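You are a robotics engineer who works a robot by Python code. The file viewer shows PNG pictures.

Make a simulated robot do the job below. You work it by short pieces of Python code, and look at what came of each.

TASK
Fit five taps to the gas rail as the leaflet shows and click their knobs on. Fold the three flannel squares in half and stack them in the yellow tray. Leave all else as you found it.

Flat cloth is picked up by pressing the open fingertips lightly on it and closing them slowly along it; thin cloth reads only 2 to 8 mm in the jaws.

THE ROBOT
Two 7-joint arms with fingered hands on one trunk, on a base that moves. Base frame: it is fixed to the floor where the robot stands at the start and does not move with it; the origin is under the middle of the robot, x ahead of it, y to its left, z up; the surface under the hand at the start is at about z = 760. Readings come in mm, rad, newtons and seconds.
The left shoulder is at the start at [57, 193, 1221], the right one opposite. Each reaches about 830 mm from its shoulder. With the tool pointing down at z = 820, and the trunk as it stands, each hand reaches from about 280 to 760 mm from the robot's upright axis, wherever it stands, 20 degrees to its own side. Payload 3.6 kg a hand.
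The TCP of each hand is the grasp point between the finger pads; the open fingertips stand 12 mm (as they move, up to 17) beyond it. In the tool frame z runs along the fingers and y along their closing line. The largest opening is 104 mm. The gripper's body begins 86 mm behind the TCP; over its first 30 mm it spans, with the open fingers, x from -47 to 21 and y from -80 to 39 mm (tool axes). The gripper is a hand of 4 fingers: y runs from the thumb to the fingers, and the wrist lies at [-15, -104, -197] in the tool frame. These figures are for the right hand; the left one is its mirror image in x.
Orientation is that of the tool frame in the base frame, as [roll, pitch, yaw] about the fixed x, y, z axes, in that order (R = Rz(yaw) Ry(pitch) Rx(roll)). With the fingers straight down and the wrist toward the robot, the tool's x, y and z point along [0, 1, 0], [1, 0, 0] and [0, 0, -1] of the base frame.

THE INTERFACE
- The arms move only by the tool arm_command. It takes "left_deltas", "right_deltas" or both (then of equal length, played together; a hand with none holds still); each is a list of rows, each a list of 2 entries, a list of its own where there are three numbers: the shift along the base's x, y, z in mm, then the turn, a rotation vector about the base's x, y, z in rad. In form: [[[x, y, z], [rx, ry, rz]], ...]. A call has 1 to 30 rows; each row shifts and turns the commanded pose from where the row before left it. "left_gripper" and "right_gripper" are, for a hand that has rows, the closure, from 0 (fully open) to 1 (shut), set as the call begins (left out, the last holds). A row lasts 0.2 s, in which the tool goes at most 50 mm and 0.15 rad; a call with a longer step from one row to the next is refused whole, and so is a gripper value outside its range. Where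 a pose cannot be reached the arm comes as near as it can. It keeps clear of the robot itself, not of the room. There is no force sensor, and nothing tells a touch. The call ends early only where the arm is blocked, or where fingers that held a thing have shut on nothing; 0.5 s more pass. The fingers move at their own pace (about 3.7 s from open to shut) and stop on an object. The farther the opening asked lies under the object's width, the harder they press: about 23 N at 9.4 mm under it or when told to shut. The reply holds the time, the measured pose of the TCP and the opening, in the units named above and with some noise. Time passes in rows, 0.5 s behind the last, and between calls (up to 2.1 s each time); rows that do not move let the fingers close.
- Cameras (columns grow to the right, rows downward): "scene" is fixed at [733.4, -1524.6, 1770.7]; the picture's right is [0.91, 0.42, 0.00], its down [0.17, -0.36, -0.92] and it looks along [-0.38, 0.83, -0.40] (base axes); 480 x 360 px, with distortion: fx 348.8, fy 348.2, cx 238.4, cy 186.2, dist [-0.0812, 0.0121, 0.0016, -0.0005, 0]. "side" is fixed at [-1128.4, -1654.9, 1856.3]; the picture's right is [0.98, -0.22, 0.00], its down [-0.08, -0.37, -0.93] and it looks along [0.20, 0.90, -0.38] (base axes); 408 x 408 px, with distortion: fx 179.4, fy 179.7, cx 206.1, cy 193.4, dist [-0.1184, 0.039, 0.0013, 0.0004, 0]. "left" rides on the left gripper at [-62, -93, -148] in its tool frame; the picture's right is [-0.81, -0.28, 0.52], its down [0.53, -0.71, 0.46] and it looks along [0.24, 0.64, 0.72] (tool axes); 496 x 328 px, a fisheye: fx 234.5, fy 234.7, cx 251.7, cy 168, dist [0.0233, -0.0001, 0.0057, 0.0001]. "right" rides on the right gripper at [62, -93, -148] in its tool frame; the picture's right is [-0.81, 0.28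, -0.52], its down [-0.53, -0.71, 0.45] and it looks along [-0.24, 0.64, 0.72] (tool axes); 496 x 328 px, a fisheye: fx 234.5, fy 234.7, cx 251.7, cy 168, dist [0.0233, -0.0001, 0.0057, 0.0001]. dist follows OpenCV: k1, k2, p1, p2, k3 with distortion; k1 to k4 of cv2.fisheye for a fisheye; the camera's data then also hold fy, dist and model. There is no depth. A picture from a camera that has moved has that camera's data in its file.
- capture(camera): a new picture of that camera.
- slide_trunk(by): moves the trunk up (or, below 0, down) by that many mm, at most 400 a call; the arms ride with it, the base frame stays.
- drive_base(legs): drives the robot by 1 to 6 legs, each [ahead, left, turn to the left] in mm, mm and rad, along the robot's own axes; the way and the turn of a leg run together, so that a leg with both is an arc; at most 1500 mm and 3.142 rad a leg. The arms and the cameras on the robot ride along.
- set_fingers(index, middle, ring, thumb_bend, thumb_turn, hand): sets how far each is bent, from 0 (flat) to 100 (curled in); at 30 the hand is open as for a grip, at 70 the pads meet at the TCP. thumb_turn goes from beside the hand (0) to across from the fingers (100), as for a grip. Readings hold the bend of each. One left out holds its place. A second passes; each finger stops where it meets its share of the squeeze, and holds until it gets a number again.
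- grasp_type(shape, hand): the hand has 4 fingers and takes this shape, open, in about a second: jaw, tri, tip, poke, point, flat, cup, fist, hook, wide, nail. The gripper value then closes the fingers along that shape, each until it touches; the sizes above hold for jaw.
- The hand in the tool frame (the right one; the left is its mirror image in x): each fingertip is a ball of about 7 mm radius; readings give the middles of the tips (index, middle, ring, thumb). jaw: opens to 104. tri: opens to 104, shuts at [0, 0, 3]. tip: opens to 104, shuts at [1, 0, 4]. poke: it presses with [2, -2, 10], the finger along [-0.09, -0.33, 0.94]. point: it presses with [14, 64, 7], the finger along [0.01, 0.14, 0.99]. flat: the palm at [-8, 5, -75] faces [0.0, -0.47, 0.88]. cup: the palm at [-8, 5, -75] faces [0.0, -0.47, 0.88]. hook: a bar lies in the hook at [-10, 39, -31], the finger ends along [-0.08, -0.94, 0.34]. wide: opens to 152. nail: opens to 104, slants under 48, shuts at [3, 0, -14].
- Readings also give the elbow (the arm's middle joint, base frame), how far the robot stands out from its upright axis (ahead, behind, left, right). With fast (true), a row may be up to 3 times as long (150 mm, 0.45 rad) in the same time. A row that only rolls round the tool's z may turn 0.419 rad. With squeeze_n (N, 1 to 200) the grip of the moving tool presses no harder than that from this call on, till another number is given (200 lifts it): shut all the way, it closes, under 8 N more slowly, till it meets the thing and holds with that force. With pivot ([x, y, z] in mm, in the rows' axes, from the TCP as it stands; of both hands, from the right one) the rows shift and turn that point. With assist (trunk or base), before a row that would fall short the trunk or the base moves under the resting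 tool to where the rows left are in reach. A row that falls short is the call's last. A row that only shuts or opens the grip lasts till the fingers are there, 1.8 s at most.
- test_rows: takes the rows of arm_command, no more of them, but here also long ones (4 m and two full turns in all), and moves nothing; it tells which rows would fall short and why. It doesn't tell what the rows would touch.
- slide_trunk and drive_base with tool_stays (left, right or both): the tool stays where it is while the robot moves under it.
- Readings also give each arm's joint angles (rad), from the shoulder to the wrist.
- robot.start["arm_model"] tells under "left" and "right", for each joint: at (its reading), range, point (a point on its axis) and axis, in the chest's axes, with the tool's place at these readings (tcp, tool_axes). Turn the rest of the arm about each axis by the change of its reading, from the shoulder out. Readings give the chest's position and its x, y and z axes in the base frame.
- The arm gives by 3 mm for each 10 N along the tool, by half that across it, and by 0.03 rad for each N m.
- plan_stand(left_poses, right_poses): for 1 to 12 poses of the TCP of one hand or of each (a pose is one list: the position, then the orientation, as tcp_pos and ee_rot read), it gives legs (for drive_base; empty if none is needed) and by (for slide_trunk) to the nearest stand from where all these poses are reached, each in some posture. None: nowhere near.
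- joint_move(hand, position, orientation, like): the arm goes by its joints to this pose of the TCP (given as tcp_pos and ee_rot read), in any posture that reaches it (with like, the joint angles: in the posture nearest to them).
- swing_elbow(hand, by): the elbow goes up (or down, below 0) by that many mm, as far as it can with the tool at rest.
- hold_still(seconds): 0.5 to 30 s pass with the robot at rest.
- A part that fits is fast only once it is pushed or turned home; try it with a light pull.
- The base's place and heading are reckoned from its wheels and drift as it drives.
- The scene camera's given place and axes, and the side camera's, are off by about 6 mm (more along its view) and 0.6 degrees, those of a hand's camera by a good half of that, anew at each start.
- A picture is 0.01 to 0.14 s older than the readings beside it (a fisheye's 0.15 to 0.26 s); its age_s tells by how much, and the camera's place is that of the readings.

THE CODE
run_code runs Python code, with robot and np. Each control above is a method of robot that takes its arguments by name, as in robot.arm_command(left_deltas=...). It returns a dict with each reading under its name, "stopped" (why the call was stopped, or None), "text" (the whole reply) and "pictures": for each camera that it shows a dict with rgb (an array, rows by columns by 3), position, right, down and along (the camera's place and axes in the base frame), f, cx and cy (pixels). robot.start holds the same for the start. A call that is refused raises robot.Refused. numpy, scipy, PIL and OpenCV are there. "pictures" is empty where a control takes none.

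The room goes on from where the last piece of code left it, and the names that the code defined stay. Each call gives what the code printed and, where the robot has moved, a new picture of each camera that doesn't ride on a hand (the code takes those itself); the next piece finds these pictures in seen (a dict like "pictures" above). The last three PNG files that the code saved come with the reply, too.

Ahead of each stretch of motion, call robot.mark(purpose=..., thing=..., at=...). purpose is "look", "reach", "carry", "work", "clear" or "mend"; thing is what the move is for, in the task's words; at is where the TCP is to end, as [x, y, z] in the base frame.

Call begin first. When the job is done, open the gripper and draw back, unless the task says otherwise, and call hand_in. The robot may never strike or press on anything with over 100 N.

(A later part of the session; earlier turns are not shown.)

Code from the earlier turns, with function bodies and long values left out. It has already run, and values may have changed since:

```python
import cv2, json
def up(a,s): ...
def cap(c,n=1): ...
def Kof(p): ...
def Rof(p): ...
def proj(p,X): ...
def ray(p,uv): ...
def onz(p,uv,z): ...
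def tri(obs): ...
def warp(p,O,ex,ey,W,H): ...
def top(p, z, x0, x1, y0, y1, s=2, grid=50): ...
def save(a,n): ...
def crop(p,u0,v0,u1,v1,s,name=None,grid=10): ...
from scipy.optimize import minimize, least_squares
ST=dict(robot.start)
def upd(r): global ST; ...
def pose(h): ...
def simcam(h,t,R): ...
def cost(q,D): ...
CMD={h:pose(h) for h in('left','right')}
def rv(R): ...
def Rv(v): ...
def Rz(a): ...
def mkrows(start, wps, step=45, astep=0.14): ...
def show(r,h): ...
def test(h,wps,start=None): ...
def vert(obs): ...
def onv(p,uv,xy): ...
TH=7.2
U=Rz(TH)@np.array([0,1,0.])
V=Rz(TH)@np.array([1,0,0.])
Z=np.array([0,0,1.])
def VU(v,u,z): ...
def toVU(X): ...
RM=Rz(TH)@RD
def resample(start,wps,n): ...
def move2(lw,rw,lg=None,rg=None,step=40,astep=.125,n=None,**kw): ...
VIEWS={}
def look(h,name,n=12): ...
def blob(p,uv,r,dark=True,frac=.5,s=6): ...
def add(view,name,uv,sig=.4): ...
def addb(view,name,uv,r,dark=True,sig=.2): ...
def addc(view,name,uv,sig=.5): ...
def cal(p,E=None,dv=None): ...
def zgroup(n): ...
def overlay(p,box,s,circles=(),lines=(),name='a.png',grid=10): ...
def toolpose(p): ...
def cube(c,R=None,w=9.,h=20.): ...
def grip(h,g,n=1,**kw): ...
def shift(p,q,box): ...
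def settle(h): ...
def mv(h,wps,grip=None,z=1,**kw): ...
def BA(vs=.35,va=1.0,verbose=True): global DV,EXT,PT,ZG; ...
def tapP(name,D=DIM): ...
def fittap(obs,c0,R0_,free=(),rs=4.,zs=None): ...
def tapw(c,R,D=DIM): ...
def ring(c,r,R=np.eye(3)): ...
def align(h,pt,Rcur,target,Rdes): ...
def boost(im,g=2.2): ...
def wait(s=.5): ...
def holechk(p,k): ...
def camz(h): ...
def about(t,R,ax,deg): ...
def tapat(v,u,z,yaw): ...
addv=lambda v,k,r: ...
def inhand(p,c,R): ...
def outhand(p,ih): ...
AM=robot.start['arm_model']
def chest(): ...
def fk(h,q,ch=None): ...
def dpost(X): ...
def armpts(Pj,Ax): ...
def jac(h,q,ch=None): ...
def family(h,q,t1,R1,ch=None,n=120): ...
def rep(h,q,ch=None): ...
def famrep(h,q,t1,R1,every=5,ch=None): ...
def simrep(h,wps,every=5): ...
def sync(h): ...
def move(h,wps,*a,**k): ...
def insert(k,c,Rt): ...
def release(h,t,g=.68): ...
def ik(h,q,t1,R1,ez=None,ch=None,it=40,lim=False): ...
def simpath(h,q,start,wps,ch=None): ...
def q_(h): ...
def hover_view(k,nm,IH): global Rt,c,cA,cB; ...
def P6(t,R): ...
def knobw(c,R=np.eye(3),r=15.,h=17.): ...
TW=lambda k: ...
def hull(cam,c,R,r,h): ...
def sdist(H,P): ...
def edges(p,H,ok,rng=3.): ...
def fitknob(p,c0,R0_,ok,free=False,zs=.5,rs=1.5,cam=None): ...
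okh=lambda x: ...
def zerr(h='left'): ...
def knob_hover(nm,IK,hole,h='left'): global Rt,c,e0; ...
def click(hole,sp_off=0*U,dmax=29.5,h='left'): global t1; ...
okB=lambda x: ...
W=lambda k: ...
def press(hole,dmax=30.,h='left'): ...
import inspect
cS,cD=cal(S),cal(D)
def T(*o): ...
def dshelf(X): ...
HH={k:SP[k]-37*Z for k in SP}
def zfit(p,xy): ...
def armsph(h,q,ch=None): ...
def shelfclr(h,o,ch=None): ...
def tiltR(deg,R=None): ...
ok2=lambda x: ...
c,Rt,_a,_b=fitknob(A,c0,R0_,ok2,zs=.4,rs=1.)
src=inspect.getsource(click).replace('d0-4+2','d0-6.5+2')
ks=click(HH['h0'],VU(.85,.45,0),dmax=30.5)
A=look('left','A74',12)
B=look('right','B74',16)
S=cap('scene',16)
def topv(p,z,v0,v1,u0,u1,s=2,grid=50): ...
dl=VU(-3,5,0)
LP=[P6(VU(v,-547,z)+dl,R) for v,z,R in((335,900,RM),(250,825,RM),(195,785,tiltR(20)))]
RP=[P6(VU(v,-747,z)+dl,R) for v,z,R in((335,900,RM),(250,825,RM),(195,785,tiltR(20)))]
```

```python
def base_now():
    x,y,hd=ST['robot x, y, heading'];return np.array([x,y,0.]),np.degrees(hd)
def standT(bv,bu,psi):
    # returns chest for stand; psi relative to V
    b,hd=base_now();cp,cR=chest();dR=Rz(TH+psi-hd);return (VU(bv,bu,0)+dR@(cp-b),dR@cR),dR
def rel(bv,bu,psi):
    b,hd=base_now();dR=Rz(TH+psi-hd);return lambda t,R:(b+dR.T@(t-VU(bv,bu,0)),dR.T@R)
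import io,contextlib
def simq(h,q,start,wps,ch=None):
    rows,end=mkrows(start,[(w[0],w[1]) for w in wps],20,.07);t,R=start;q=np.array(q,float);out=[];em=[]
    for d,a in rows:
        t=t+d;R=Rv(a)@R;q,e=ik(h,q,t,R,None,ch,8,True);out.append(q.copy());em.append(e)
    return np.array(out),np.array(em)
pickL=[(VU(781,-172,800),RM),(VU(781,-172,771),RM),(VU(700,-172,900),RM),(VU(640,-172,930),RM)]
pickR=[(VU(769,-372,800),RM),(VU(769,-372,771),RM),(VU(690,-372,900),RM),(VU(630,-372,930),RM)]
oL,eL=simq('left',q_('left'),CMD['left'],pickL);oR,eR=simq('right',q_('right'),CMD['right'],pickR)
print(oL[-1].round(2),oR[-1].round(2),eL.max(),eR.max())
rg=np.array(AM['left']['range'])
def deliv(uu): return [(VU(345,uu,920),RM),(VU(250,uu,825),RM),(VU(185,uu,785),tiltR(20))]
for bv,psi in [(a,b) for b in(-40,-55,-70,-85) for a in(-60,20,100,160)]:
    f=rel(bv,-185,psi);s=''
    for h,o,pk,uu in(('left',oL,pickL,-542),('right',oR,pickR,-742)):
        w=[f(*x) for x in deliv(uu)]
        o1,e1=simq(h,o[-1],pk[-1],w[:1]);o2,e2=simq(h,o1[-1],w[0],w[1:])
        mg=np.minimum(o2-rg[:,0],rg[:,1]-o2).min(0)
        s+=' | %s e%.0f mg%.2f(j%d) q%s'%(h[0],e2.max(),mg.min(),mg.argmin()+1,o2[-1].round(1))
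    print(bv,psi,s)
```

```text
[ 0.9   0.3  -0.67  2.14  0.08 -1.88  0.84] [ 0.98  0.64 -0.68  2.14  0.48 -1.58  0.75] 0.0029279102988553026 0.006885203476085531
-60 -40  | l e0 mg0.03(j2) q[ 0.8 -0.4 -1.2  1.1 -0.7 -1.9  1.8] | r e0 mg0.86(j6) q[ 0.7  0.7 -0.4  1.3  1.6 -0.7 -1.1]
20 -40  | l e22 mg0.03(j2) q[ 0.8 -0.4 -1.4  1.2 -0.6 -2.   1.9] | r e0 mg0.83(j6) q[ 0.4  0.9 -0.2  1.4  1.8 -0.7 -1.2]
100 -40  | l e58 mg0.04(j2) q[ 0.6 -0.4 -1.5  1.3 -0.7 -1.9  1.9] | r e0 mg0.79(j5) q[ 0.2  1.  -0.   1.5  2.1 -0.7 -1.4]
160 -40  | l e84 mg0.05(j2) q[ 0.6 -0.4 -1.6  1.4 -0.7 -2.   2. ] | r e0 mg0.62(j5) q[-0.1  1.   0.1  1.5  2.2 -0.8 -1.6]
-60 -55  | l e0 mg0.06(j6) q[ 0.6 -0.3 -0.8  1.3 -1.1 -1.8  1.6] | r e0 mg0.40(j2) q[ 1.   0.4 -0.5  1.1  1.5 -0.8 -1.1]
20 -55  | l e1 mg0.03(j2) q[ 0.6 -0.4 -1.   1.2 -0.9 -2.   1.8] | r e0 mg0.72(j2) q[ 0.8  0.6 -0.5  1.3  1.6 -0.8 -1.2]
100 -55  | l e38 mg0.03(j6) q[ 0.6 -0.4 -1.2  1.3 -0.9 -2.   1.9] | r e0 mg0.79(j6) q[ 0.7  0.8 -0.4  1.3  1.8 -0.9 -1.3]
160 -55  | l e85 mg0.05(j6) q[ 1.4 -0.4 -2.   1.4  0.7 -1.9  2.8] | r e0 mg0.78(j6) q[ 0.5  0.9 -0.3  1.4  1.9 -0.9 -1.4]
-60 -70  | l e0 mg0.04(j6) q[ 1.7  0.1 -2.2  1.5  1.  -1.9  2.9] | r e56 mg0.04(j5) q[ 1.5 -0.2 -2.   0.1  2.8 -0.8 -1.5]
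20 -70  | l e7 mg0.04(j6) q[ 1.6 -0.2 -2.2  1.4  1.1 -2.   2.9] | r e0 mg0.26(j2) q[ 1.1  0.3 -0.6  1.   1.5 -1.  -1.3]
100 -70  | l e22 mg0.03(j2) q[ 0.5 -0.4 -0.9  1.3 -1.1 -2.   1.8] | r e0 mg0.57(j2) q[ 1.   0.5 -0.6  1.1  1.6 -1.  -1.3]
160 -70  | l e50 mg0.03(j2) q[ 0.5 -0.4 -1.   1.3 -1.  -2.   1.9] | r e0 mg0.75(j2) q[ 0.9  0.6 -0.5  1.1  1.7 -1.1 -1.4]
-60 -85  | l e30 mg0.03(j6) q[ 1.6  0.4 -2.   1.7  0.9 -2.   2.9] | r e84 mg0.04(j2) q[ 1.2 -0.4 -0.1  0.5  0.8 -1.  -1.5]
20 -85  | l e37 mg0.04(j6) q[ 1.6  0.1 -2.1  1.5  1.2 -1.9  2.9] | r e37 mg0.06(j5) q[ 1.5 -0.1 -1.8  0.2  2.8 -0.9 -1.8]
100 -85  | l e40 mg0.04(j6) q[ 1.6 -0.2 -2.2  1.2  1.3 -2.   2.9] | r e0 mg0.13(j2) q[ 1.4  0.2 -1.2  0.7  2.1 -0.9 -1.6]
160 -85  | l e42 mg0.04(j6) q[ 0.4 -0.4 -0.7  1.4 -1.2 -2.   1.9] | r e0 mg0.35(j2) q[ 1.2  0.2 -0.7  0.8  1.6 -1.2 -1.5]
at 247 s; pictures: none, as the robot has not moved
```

```python
def bestq(h,q0,t,R,ch=None):
    # maximise the smallest joint margin
    def res(q):
        tt,RR,_p,_a=fk(h,q,ch);m=np.minimum(q-rg[:,0],rg[:,1]-q)
        return np.r_[(tt-t),200*rv(R@RR.T),3*np.exp(-m/.15)]
    s=least_squares(res,q0,max_nfev=40);q=s.x
    return q,np.linalg.norm(s.fun[:6]),np.minimum(q-rg[:,0],rg[:,1]-q)
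import time;t0=time.time()
for psi in(-15,-30,-45,-60):
  for bv in(-260,-200,-140,-80):
    f=rel(bv,-185,psi);s=''
    for h,uu,q0 in(('left',-530,[.9,-.2,-1,1.2,-.7,-1.6,1.6]),('right',-735,[.8,.6,-.4,1.2,1.4,-.8,-1.])):
        s+=' |'+h[0]
        for x in deliv(uu):
            q,e,m=bestq(h,np.array(q0),*f(*x));s+=' %.2f/j%d'%(m.min(),m.argmin()+1)+('(e%.0f)'%e if e>2 else '')
    print(psi,bv,s)
print(time.time()-t0)
```

```text
-15 -260  |l -0.12/j2(e33) -0.15/j2(e13) -0.16/j2(e7) |r 0.16/j4(e15) 0.74/j4 1.09/j4
-15 -200  |l -0.13/j2(e9) -0.09/j2(e2) -0.15/j2(e4) |r 0.74/j4 1.09/j6 1.20/j4
-15 -140  |l -0.04/j2 -0.06/j2 -0.16/j2(e4) |r 0.96/j6 1.14/j4 1.07/j4
-15 -80  |l -0.01/j2 -0.07/j2 -0.19/j2(e6) |r 1.10/j4 0.97/j4 0.98/j4
-30 -260  |l 0.24/j2 0.30/j2 0.19/j2 |r 0.16/j4(e48) 0.16/j4(e11) 0.82/j4
-30 -200  |l 0.36/j2 0.31/j2 0.15/j2 |r 0.16/j4(e13) 0.77/j4 1.09/j4
-30 -140  |l 0.35/j6 0.28/j2 0.08/j2 |r 0.77/j4 1.11/j6 1.19/j2
-30 -80  |l 0.33/j2 0.21/j2 -0.00/j2 |r 1.02/j6 1.13/j6 1.08/j4
-45 -260  |l 0.42/j6 0.39/j6 0.39/j6 |r 0.16/j4(e87) 0.16/j4(e47) 0.17/j4(e7)
-45 -200  |l 0.29/j6 0.31/j6 0.31/j2 |r 0.16/j4(e49) 0.16/j4(e13) 0.75/j4
-45 -140  |l 0.20/j6 0.24/j6 0.22/j2 |r 0.16/j4(e15) 0.72/j4 1.00/j2
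-45 -80  |l 0.13/j6 0.17/j6 0.13/j2 |r 0.73/j4 1.00/j2 1.11/j2
-60 -260  |l 0.40/j6 0.39/j6 0.44/j6 |r 0.01/j2(e128) 0.08/j2(e86) 0.16/j4(e44)
-60 -200  |l 0.30/j6 0.32/j6 0.36/j6 |r 0.07/j2(e89) 0.14/j2(e50) 0.16/j4(e14)
-60 -140  |l 0.22/j6 0.25/j6 0.28/j2 |r 0.12/j2(e52) 0.16/j4(e18) 0.60/j4
-60 -80  |l 0.15/j6 0.19/j6 0.19/j2 |r 0.16/j4(e19) 0.52/j2 0.82/j2
3.7480859756469727
at 247 s; pictures: none, as the robot has not moved
```

```python
def rows_of(start,wps):
    t,R=start;out=[]
    for w in wps:
        R1=R if w[1] is None else w[1];out.append([list(map(float,w[0]-t)),list(map(float,rv(R1@R.T)))]);t,R=w[0],R1
    return out
def test2(lw,rw): return robot.test_rows(left_deltas=rows_of(CMD['left'],lw),right_deltas=rows_of(CMD['right'],rw))['text']
RO=Rz(-3.4)@RM
pL=[(VU(781,-173,800),RO),(VU(781,-173,771),RO),(VU(735,-173,875),RO),(VU(650,-173,930),RO)]
pR=[(VU(769,-377,800),RO),(VU(769,-377,771),RO),(VU(723,-377,875),RO),(VU(638,-377,930),RO)]
for bv,psi in((-150,-35),(-130,-40),(-170,-32)):
    f=rel(bv,-185,psi)
    print(bv,psi,test2(pL+[f(*x) for x in deliv(-530)],pR+[f(*x) for x in deliv(-734)])[:700])
    for h,pk,uu in(('left',pL,-530),('right',pR,-734)):
        o,e=simq(h,q_(h),CMD[h],pk+[f(*x) for x in deliv(uu)]);print('  ',h,e.max().round(1),o[-1].round(2),np.minimum(o-rg[:,0],rg[:,1]-o).min(0).round(2))
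for h,pk in(('left',pL),('right',pR)):
    o,e=simq(h,q_(h),CMD[h],pk);print(shelfclr(h,o).round())
print('other table edge',[toVU(np.ravel(onz(cD,uv,760))).round() for uv in((283.5,249),(200,269),(140,288),(102,299))],[toVU(np.ravel(onz(cS,uv,760))).round() for uv in((152,276),(206,286))])
```

```text
-150 -35 every row is in reach
left fingertips at the last pose, as now bent (base frame): [[691.0, -246.0, 793.0], [681.0, -231.0, 793.0], [626.0, -250.0, 836.0], [638.0, -272.0, 773.0]]
right fingertips at the last pose, as now bent (base frame): [[819.0, -387.0, 802.0], [830.0, -400.0, 801.0], [839.0, -415.0, 805.0], [732.0, -455.0, 763.0]]
   left 0.0 [ 0.89 -0.27 -1.17  1.13 -0.64 -1.73  1.69] [1.62 0.13 1.4  0.16 2.22 0.16 1.31]
   right 0.0 [ 0.79  0.64 -0.4   1.22  1.48 -0.66 -0.95] [1.34 0.62 1.76 0.4  1.38 0.4  2.05]
-130 -40 every row is in reach
left fingertips at the last pose, as now bent (base frame): [[681.0, -215.0, 793.0], [670.0, -201.0, 793.0], [617.0, -224.0, 836.0], [631.0, -245.0, 773.0]]
right fingertips at the last pose, as now bent (base frame): [[821.0, -344.0, 802.0], [833.0, -356.0, 801.0], [843.0, -370.0, 805.0], [740.0, -419.0, 763.0]]
   left 0.0 [ 0.85 -0.22 -1.14  1.21 -0.66 -1.81  1.7 ] [1.62 0.19 1.42 0.16 2.2  0.13 1.3 ]
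   right 0.0 [ 0.84  0.59 -0.44  1.2   1.47 -0.7  -0.98] [1.32 0.54 1.76 0.4  1.39 0.4  2.02]
-170 -32 every row is in reach
left fingertips at the last pose, as now bent (base frame): [[703.0, -262.0, 793.0], [694.0, -246.0, 793.0], [638.0, -262.0, 836.0], [649.0, -285.0, 773.0]]
right fingertips at the last pose, as now bent (base frame): [[824.0, -409.0, 802.0], [834.0, -423.0, 801.0], [842.0, -438.0, 805.0], [733.0, -472.0, 763.0]]
   left 0.0 [ 0.91 -0.29 -1.17  1.06 -0.63 -1.67  1.68] [1.62 0.11 1.4  0.16 2.23 0.17 1.33]
   right 0.2 [ 0.79  0.65 -0.37  1.2   1.48 -0.65 -0.93] [1.24 0.57 1.76 0.16 1.38 0.4  2.07]
[210. 193. 177. 160. 144. 129. 114.  99.  85.  73.  61.  52.  46.  58.  71.  59.  50.  44.  42.  44.  50.  65.  79.  93. 107. 121. 135.]
[240. 222. 205. 187. 169. 151. 134. 117. 102.  87.  75.  65.  58.  69.  81.  71.  64.  60.  59.  62.  68.  82.  96. 110. 123. 137. 151.]
other table edge [array([-208., -521.,  760.]), array([-1010.,  -470.,   760.]), array([-1478.,  -504.,   760.]), array([-1733.,  -519.,   760.])] [array([-225., -510.,  760.]), array([  36., -494.,  760.])]
at 247 s; pictures: scene, side
```

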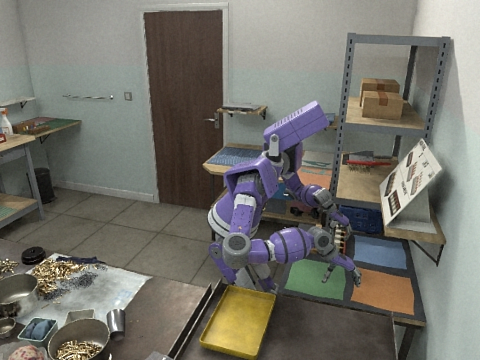

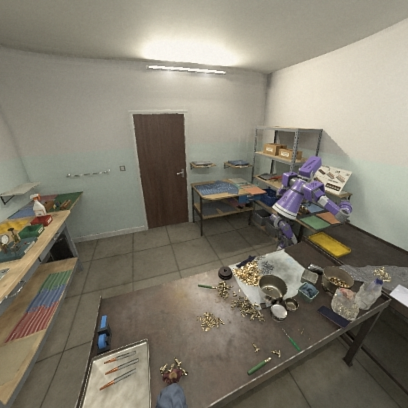

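```python
gL,gR=VU(781,-174,771),VU(769,-376,771)
robot.mark(purpose='reach',thing='orange flannel square',at=list(gR))
r=upd(robot.grasp_type(shape='tri',hand='right'));print(r['stopped'],ST['time'])
r=move2([(VU(640,-100,858),RM),(VU(745,-160,812),RO),(gL+12*Z,RO)],[(VU(660,-440,875),Rz(8)@RM),(VU(750,-386,812),RO),(gR+12*Z,RO)],lg=.52,rg=.52,n=10)
wait()
print(ST['left_fingertips'],ST['right_fingertips'])
A=look('left','A75',12);B=look('right','B75',12)
print(toVU(toolpose(A)[0]-CMD['left'][0]),toVU(toolpose(B)[0]-CMD['right'][0]))
save(np.vstack([crop(p,0,0,496,328,2,None,40) for p in(A,B)]),'a.png')
save(np.hstack([topv(p,762,620,940,-440,-110,2) for p in (A,B)]),'b.png')
```

```text
None 248.3
left t=251.0 stopped: None tcp [797.  -74.2 784.5] err [0.35 0.54 1.5 ] rot err [-0.11 -0.03  0.11] grip 49.6
right t=251.0 stopped: None tcp [ 809.7 -276.5  783.1] err [-0.36  0.15  0.1 ] rot err [ 0.29 -0.07  0.11] grip 49.3
[[-9.0, 31.7, 4.1], [8.7, 31.4, 3.9], [24.4, -6.3, -55.3], [-0.6, -32.9, 2.9]] [[7.9, 32.6, 4.2], [-8.1, 32.3, 3.8], [-24.9, -6.9, -54.7], [-0.1, -32.1, 1.5]]
[1.04 0.09 0.69] [-0.09  0.29  0.03]
at 251 s; pictures: scene, side, a.png, b.png
```

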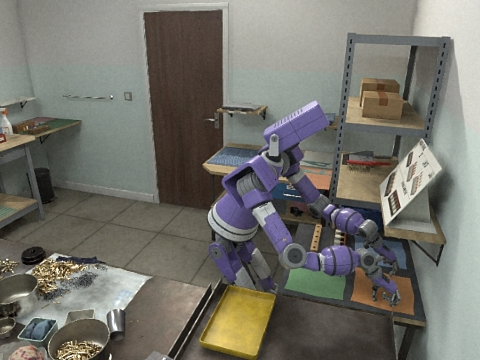

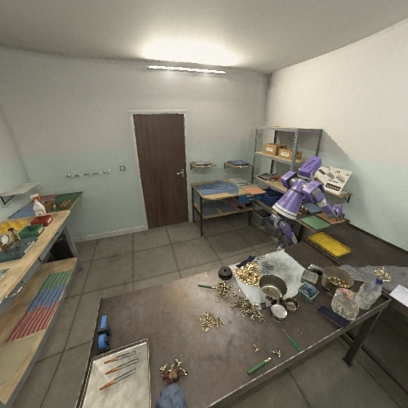

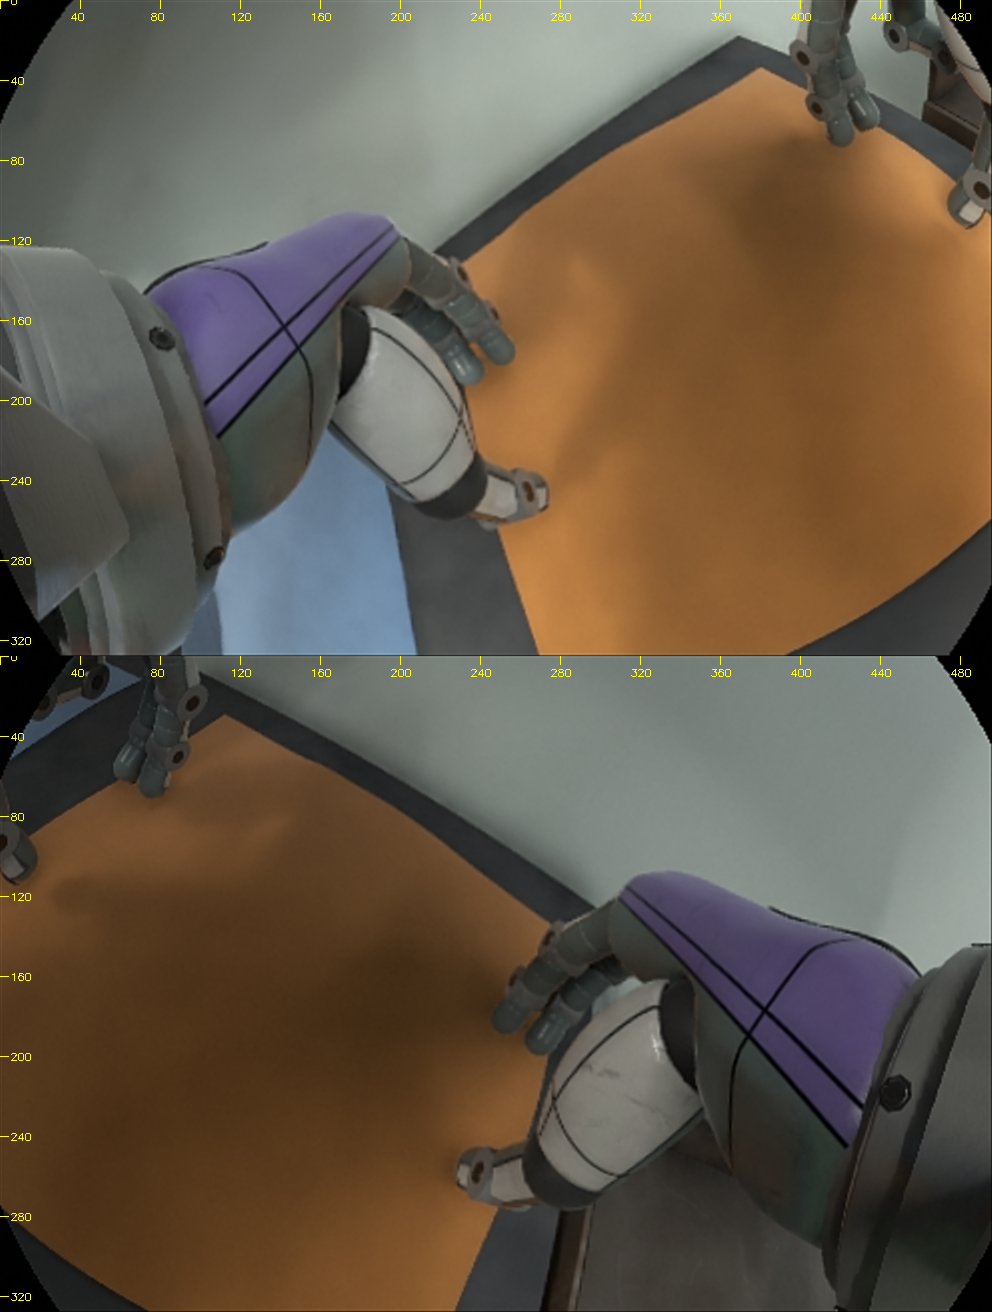

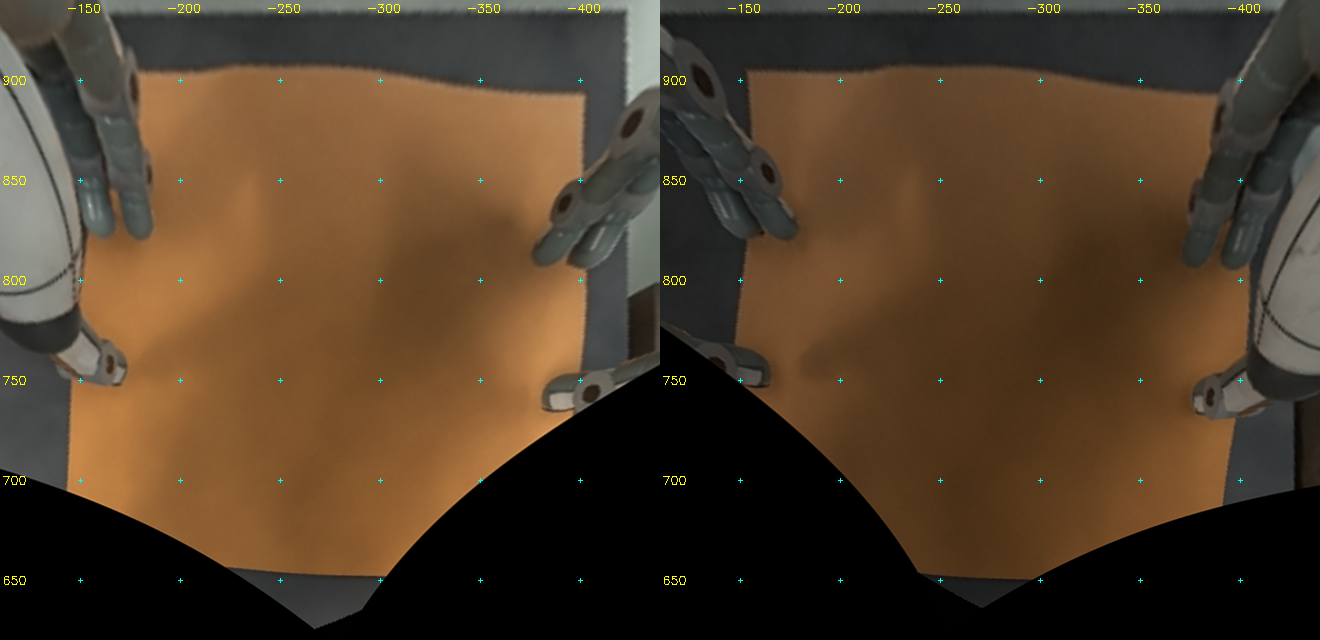

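```python
RO2=tiltR(1.2,RO)
eL0=toVU(toolpose(A)[0]-CMD['left'][0]);eR0=toVU(toolpose(B)[0]-CMD['right'][0])
gL,gR=VU(780,-174,769.3),VU(769,-376,770)
r=move2([(gL,RO2)],[(gR,RO2)],n=3);wait()
print(ST['left_fingertips'],ST['right_fingertips'])
print(toVU(camz('left')-gL)-eL0,toVU(camz('right')-gR)-eR0)
A=look('left','A76',8);B=look('right','B76',8)
save(np.vstack([np.hstack([boost(crop(A,200,140,330,280,4,None,20),1.3),boost(crop(A,366,10,496,150,4,None,20),1.3)]),np.hstack([boost(crop(B,0,10,130,150,4,None,20),1.5),boost(crop(B,190,150,320,290,4,None,20),1.5)])]),'a.png')
```

```text
left t=252.5 stopped: None tcp [796.3 -74.7 772.7] err [0.64 0.17 3.4 ] rot err [-0.18 -0.11  0.11] grip 49.6
right t=252.5 stopped: None tcp [ 810.4 -276.4  772.7] err [0.34 0.25 2.7 ] rot err [ 0.11 -0.09  0.11] grip 49.3
[[-9.0, 31.7, 4.1], [8.7, 31.4, 3.9], [24.4, -6.3, -55.3], [1.3, -33.6, 3.3]] [[7.9, 32.6, 4.2], [-8.1, 32.3, 3.8], [-24.9, -6.9, -54.7], [0.9, -32.3, 2.7]]
[-0.03 -0.62  2.79] [ 0.62 -0.04  2.48]
at 253 s; pictures: scene, side, a.png
```

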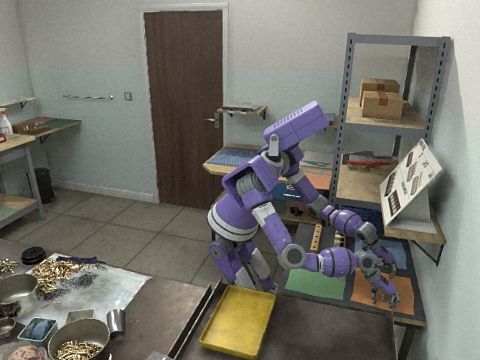

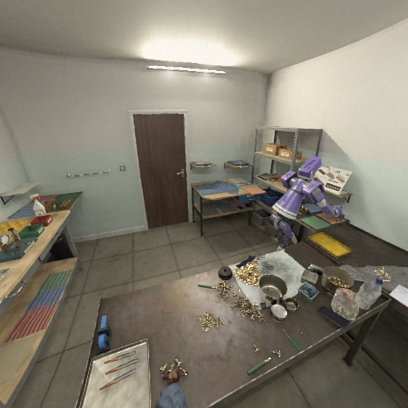

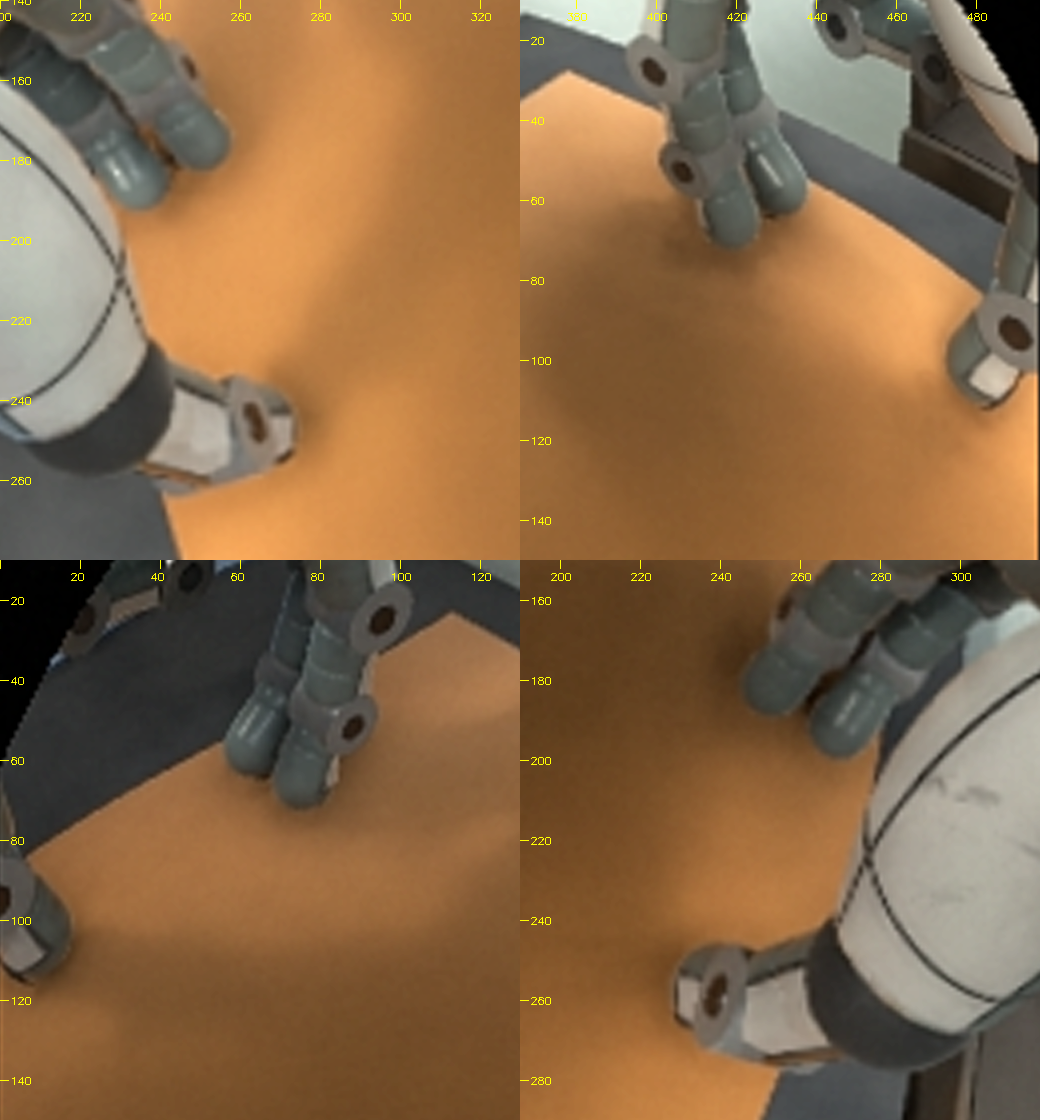

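```python
def grip2(gl,gr,n=1,**kw):
    z=[[[0,0,0],[0,0,0]]]*n
    r=upd(robot.arm_command(left_deltas=z,right_deltas=z,left_gripper=gl,right_gripper=gr,**kw));show(r,'left');show(r,'right');print(ST['left_fingertips'],ST['right_fingertips']);return r
def look2(n,name='a.png',k=8):
    global A,B
    A=look('left','A%s'%n,k);B=look('right','B%s'%n,k)
    save(np.vstack([crop(A,0,0,496,328,2,None,40),boost(crop(B,0,0,496,328,2,None,40),1.3)]),name)
robot.mark(purpose='work',thing='orange flannel square',at=list(gR))
grip2(1.,1.);wait()
print(ST['left_grip_width'],ST['right_grip_width'],ST['left_fingertips'],ST['right_fingertips'])
look2(77)
S=cap('scene',12);S['h']='scene';crop(S,335,245,430,325,10,'b.png')
```

```text
left t=256.5 stopped: stopped in row 1 (left hand): the held thing left the tool; the commanded pose is now the measured one tcp [797.6 -74.6 773.8] err [1.94 0.27 4.5 ] rot err [-0.17 -0.22  0.11] grip 0.0
right t=256.5 stopped: stopped in row 1 (left hand): the held thing left the tool; the commanded pose is now the measured one tcp [ 809.5 -277.1  770.6] err [-0.56 -0.45  0.6 ] rot err [0.1  0.02 0.11] grip 0.0
[[-10.2, 2.3, 4.1], [8.5, 1.0, 5.9], [24.7, -6.9, -55.4], [0.5, -8.0, 3.8]] [[8.8, -3.1, 2.3], [-10.3, -6.9, 0.9], [-25.0, -5.3, -64.6], [0.9, -9.3, 0.4]]
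0.0 0.0 [[-9.2, 2.2, 4.2], [10.8, -2.0, 3.1], [25.3, -7.4, -57.2], [-0.1, -1.1, 2.9]] [[8.8, -3.1, 2.3], [-10.2, -8.2, 0.1], [-25.4, -4.6, -66.4], [0.9, -9.3, 0.4]]
at 260 s; pictures: scene, side, a.png, b.png
```

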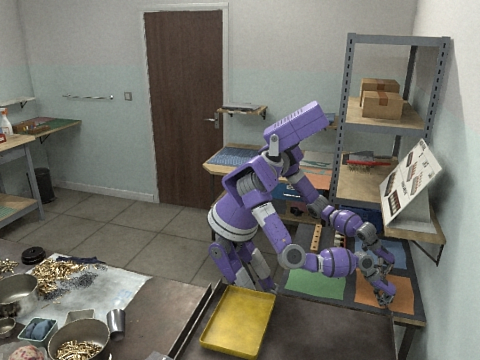

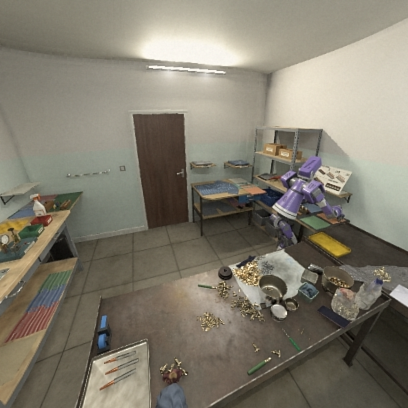

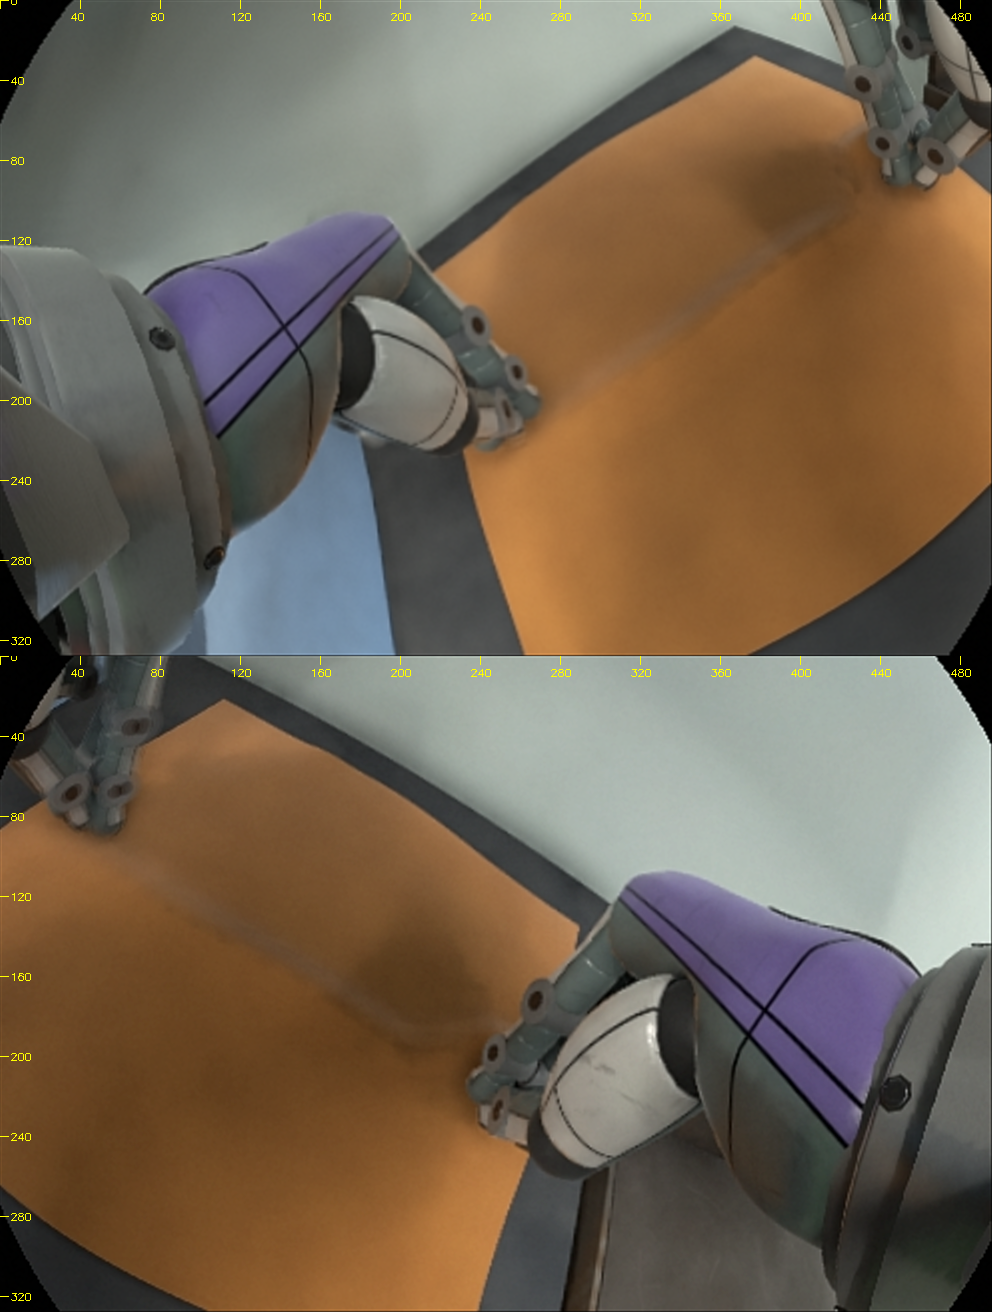

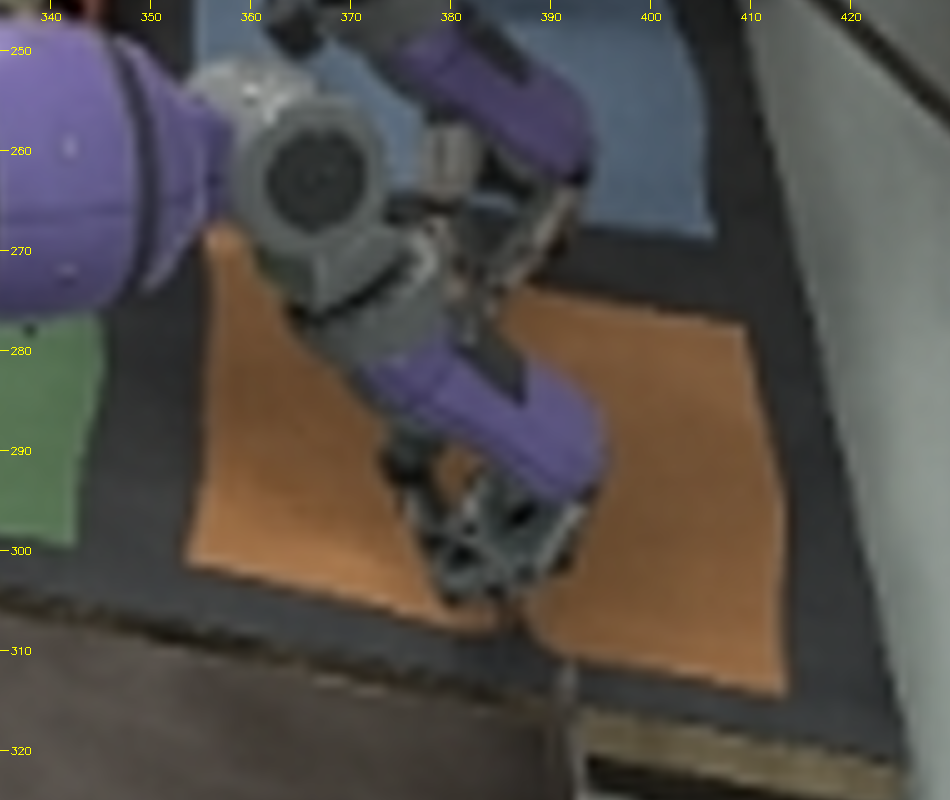

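```python
A=look('left','A78',10);B=look('right','B78',10)
print(ST['time'],ST['left_fingertips'],ST['right_fingertips'],ST['left_bend'],ST['right_bend'],pose('left')[0],pose('right')[0])
save(np.vstack([np.hstack([boost(crop(A,200,140,330,270,5,None,20),1.3),boost(crop(A,366,10,496,140,5,None,20),1.3)]),np.hstack([boost(crop(B,0,10,130,140,5,None,20),1.5),boost(crop(B,180,140,310,270,5,None,20),1.6)])]),'a.png')
save(np.hstack([boost(topv(p,762,620,940,-440,-110,2),1.3) for p in (A,B)]),'b.png')
S=cap('scene',16);S['h']='scene';save(topv(S,762,620,940,-440,-110,2),'c.png')
```

```text
257.0 [[-9.2, 2.2, 4.2], [10.8, -2.0, 3.1], [25.3, -7.4, -57.2], [-0.1, -1.1, 2.9]] [[8.8, -3.1, 2.3], [-10.2, -8.2, 0.1], [-25.4, -4.6, -66.4], [0.9, -9.3, 0.4]] [70.0, 72.0, 96.0, 70.0, 100.0] [72.0, 74.0, 100.0, 65.0, 100.0] [796.8 -74.8 772.5] [ 809.6 -277.1  770.5]
at 267 s; pictures: a.png, b.png, c.png
```

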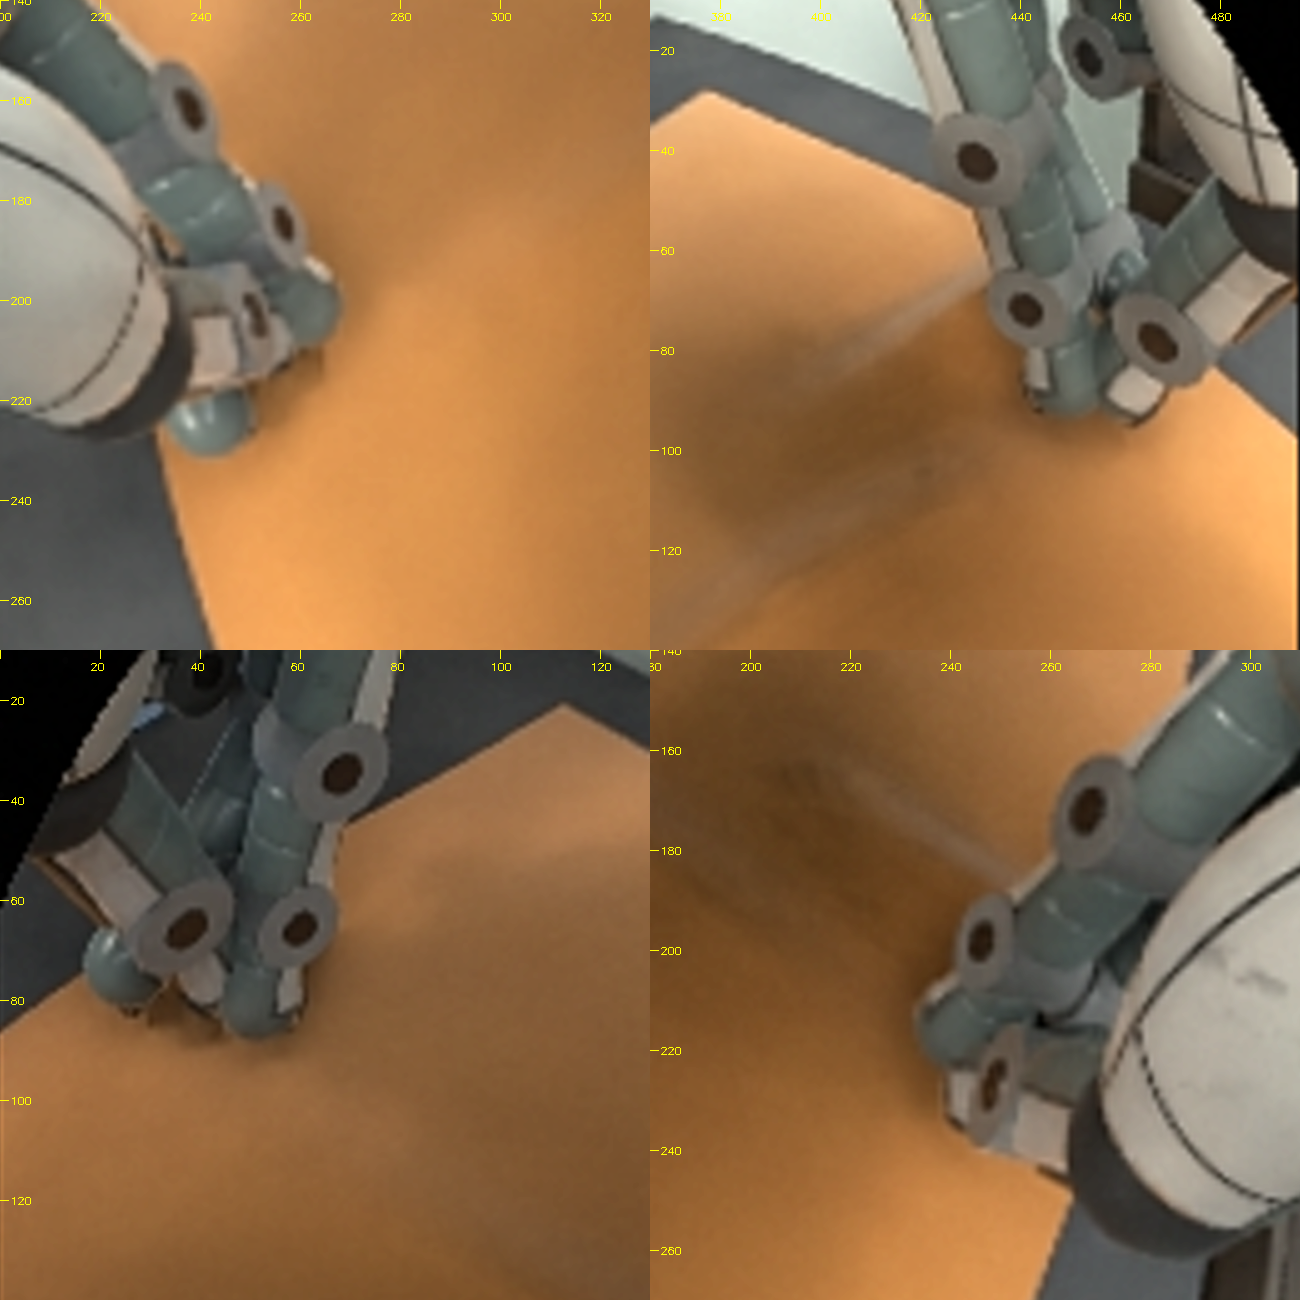

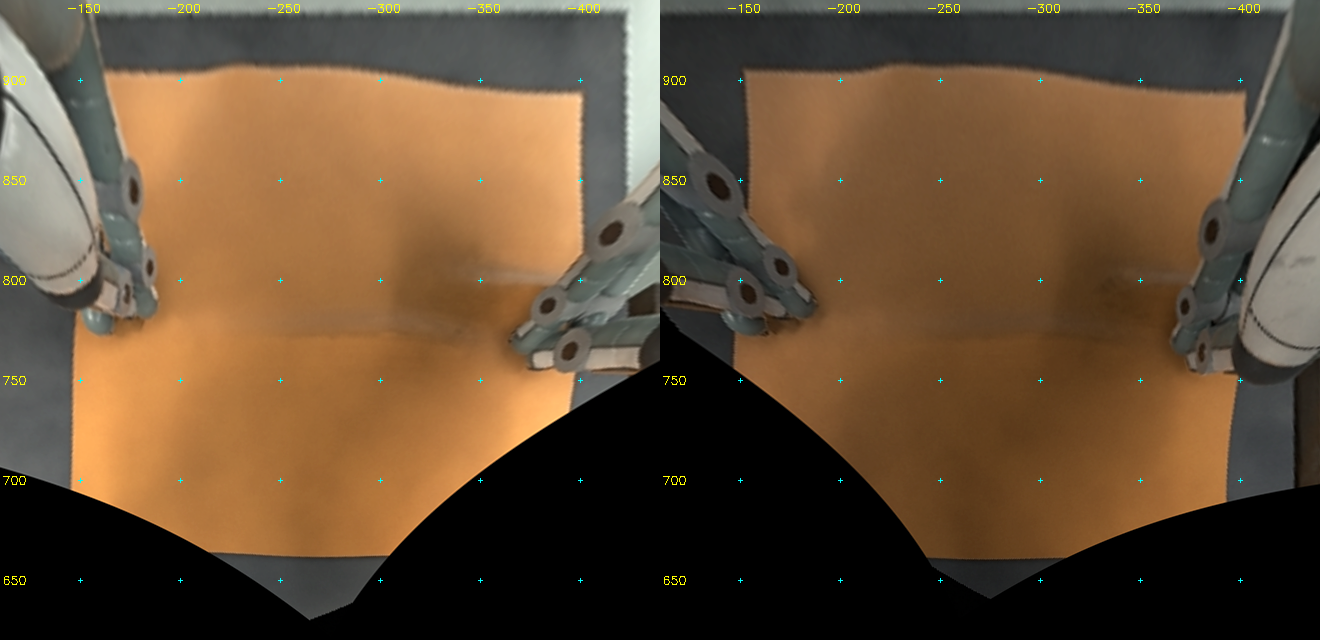

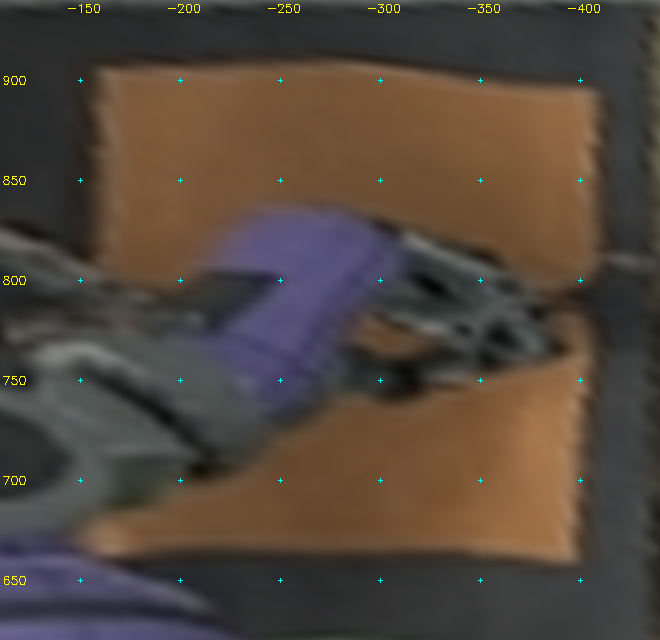

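```python
for n in ('75','76','77','78'):
    for c_ in 'AB':
        p=VIEWS[c_+n];t,R=toolpose(p);print(c_+n,'pos',toVU(t).round(2),'err',toVU(t-p['cmd'][0]).round(2),'rot err vuz',np.degrees(toVU(rv(R@p['cmd'][1].T))).round(2),'tilt',np.degrees(np.arcsin(R[2,1])).round(2))
for n in ('A60','A61','A62','A65','A66','A70','A74'):
    p=VIEWS[n];t,R=toolpose(p);print(n,np.degrees(toVU(rv(R@p['cmd'][1].T))).round(2),p['tips'].tolist())
```

```text
A75 pos [ 782.04 -173.91  783.69] err [1.04 0.09 0.69] rot err vuz [-0.15  0.04  0.11] tilt -0.03
B75 pos [ 768.91 -375.71  783.03] err [-0.09  0.29  0.03] rot err vuz [ 0.34 -0.15  0.11] tilt 0.13
A76 pos [ 781.01 -174.53  772.77] err [ 1.01 -0.53  3.47] rot err vuz [-0.25  0.07  0.06] tilt 1.14
B76 pos [ 769.53 -375.75  772.51] err [0.53 0.25 2.51] rot err vuz [ 0.16 -0.06  0.13] tilt 1.25
A77 pos [ 781.4  -174.34  771.99] err [ 1.4  -0.34  2.69] rot err vuz [-0.21 -0.02  0.1 ] tilt 1.23
B77 pos [ 768.81 -376.03  770.62] err [-0.19 -0.03  0.62] rot err vuz [ 0.11 -0.09  0.1 ] tilt 1.28
A78 pos [ 781.46 -174.44  772.15] err [ 1.46 -0.44  2.85] rot err vuz [-0.23 -0.04  0.11] tilt 1.26
B78 pos [ 768.72 -376.02  770.6 ] err [-0.28 -0.02  0.6 ] rot err vuz [ 0.11 -0.08  0.11] tilt 1.27
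A60 [-0.02  0.01 -0.04] [[-8.4, 29.4, 4.0], [7.4, 29.2, 2.9], [25.1, -7.6, -55.2], [0.0, -30.8, 3.0]]
A61 [ 0.14  0.13 -0.2 ] [[-8.6, 17.3, 4.5], [10.4, 16.7, 4.3], [25.2, -6.5, -63.6], [-0.8, -18.8, 3.0]]
A62 [ 0.12  0.15 -0.19] [[-9.1, 16.9, 3.7], [8.6, 16.9, 4.3], [25.1, -4.3, -65.6], [-1.4, -18.3, 2.2]]
A65 [-0.2   0.02 -0.2 ] [[-8.5, 29.4, 3.6], [8.7, 29.0, 4.4], [24.5, -6.7, -54.3], [-0.2, -30.4, 3.3]]
A66 [-0.21  0.03 -0.2 ] [[-9.6, 17.3, 4.0], [9.2, 16.8, 2.7], [25.4, -5.6, -63.1], [-0.8, -18.0, 1.8]]
A70 [-0.08  0.15 -0.18] [[-8.3, 29.1, 3.9], [8.5, 27.6, 4.0], [24.3, -6.7, -54.4], [0.0, -28.7, 3.2]]
A74 [-0.02  0.12 -0.13] [[-9.3, 29.7, 4.4], [9.0, 31.1, 4.0], [24.4, -6.3, -55.3], [0.0, -31.3, 2.1]]
at 267 s; pictures: none, as the robot has not moved
```

```python
def edgeprof(p,axis,a0,a1,b0,b1,col,s=2):
    # trace an edge: along 'axis' from a0..a1, across b0..b1
    if axis=='u': im=topv(p,762,b0,b1,a0,a1,s,0).astype(float)
    else: im=topv(p,762,a0,a1,b0,b1,s,0).astype(float).transpose(1,0,2)
    f=im.mean(2) if col is None else im@np.array(col)
    lo=f[:4].mean(0);hi=f[-4:].mean(0)
    fr=(f-lo)/(hi-lo)
    pos=b1-(1-fr).sum(0)/s
    return a1-np.arange(f.shape[1])/s,pos
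import PIL.ImageDraw as ID
def plot(curves,name,W=1200,Hh=240):
    im=np.full((Hh*len(curves),W,3),255,np.uint8)
    for i,(x,y) in enumerate(curves):
        y=y-np.polyval(np.polyfit(x,y,1),x)
        px=((x-x.min())*4.4+20);py=(i+.5)*Hh-y*20
        cv2.polylines(im,[np.round(np.stack([px,py],1)*8).astype(np.int32)],False,(0,0,0),1,cv2.LINE_AA,3)
        for t in np.arange(0,np.ptp(x),25): cv2.putText(im,str(int(x.min()+t)),(int(t*4.4+10),(i+1)*Hh-5),0,.4,(200,0,0),1)
    save(im,name)
cv=[edgeprof(VIEWS['A60'],'v',657,902,-166,-128,None),edgeprof(VIEWS['A60'],'u',-385,-142,632,668,None),edgeprof(VIEWS['B74'],'u',-392,-149,596,626,None),edgeprof(VIEWS['A75'],'u',-400,-190,884,918,None),edgeprof(VIEWS['A78'],'u',-398,-170,884,918,None)]
plot(cv,'a.png')
crop(S,365,290,405,320,24,'b.png',5)
```

```text
code129:7: RuntimeWarning: invalid value encountered in divide
  fr=(f-lo)/(hi-lo)
code129:16: RuntimeWarning: invalid value encountered in cast
  cv2.polylines(im,[np.round(np.stack([px,py],1)*8).astype(np.int32)],False,(0,0,0),1,cv2.LINE_AA,3)
at 267 s; pictures: a.png, b.png
```

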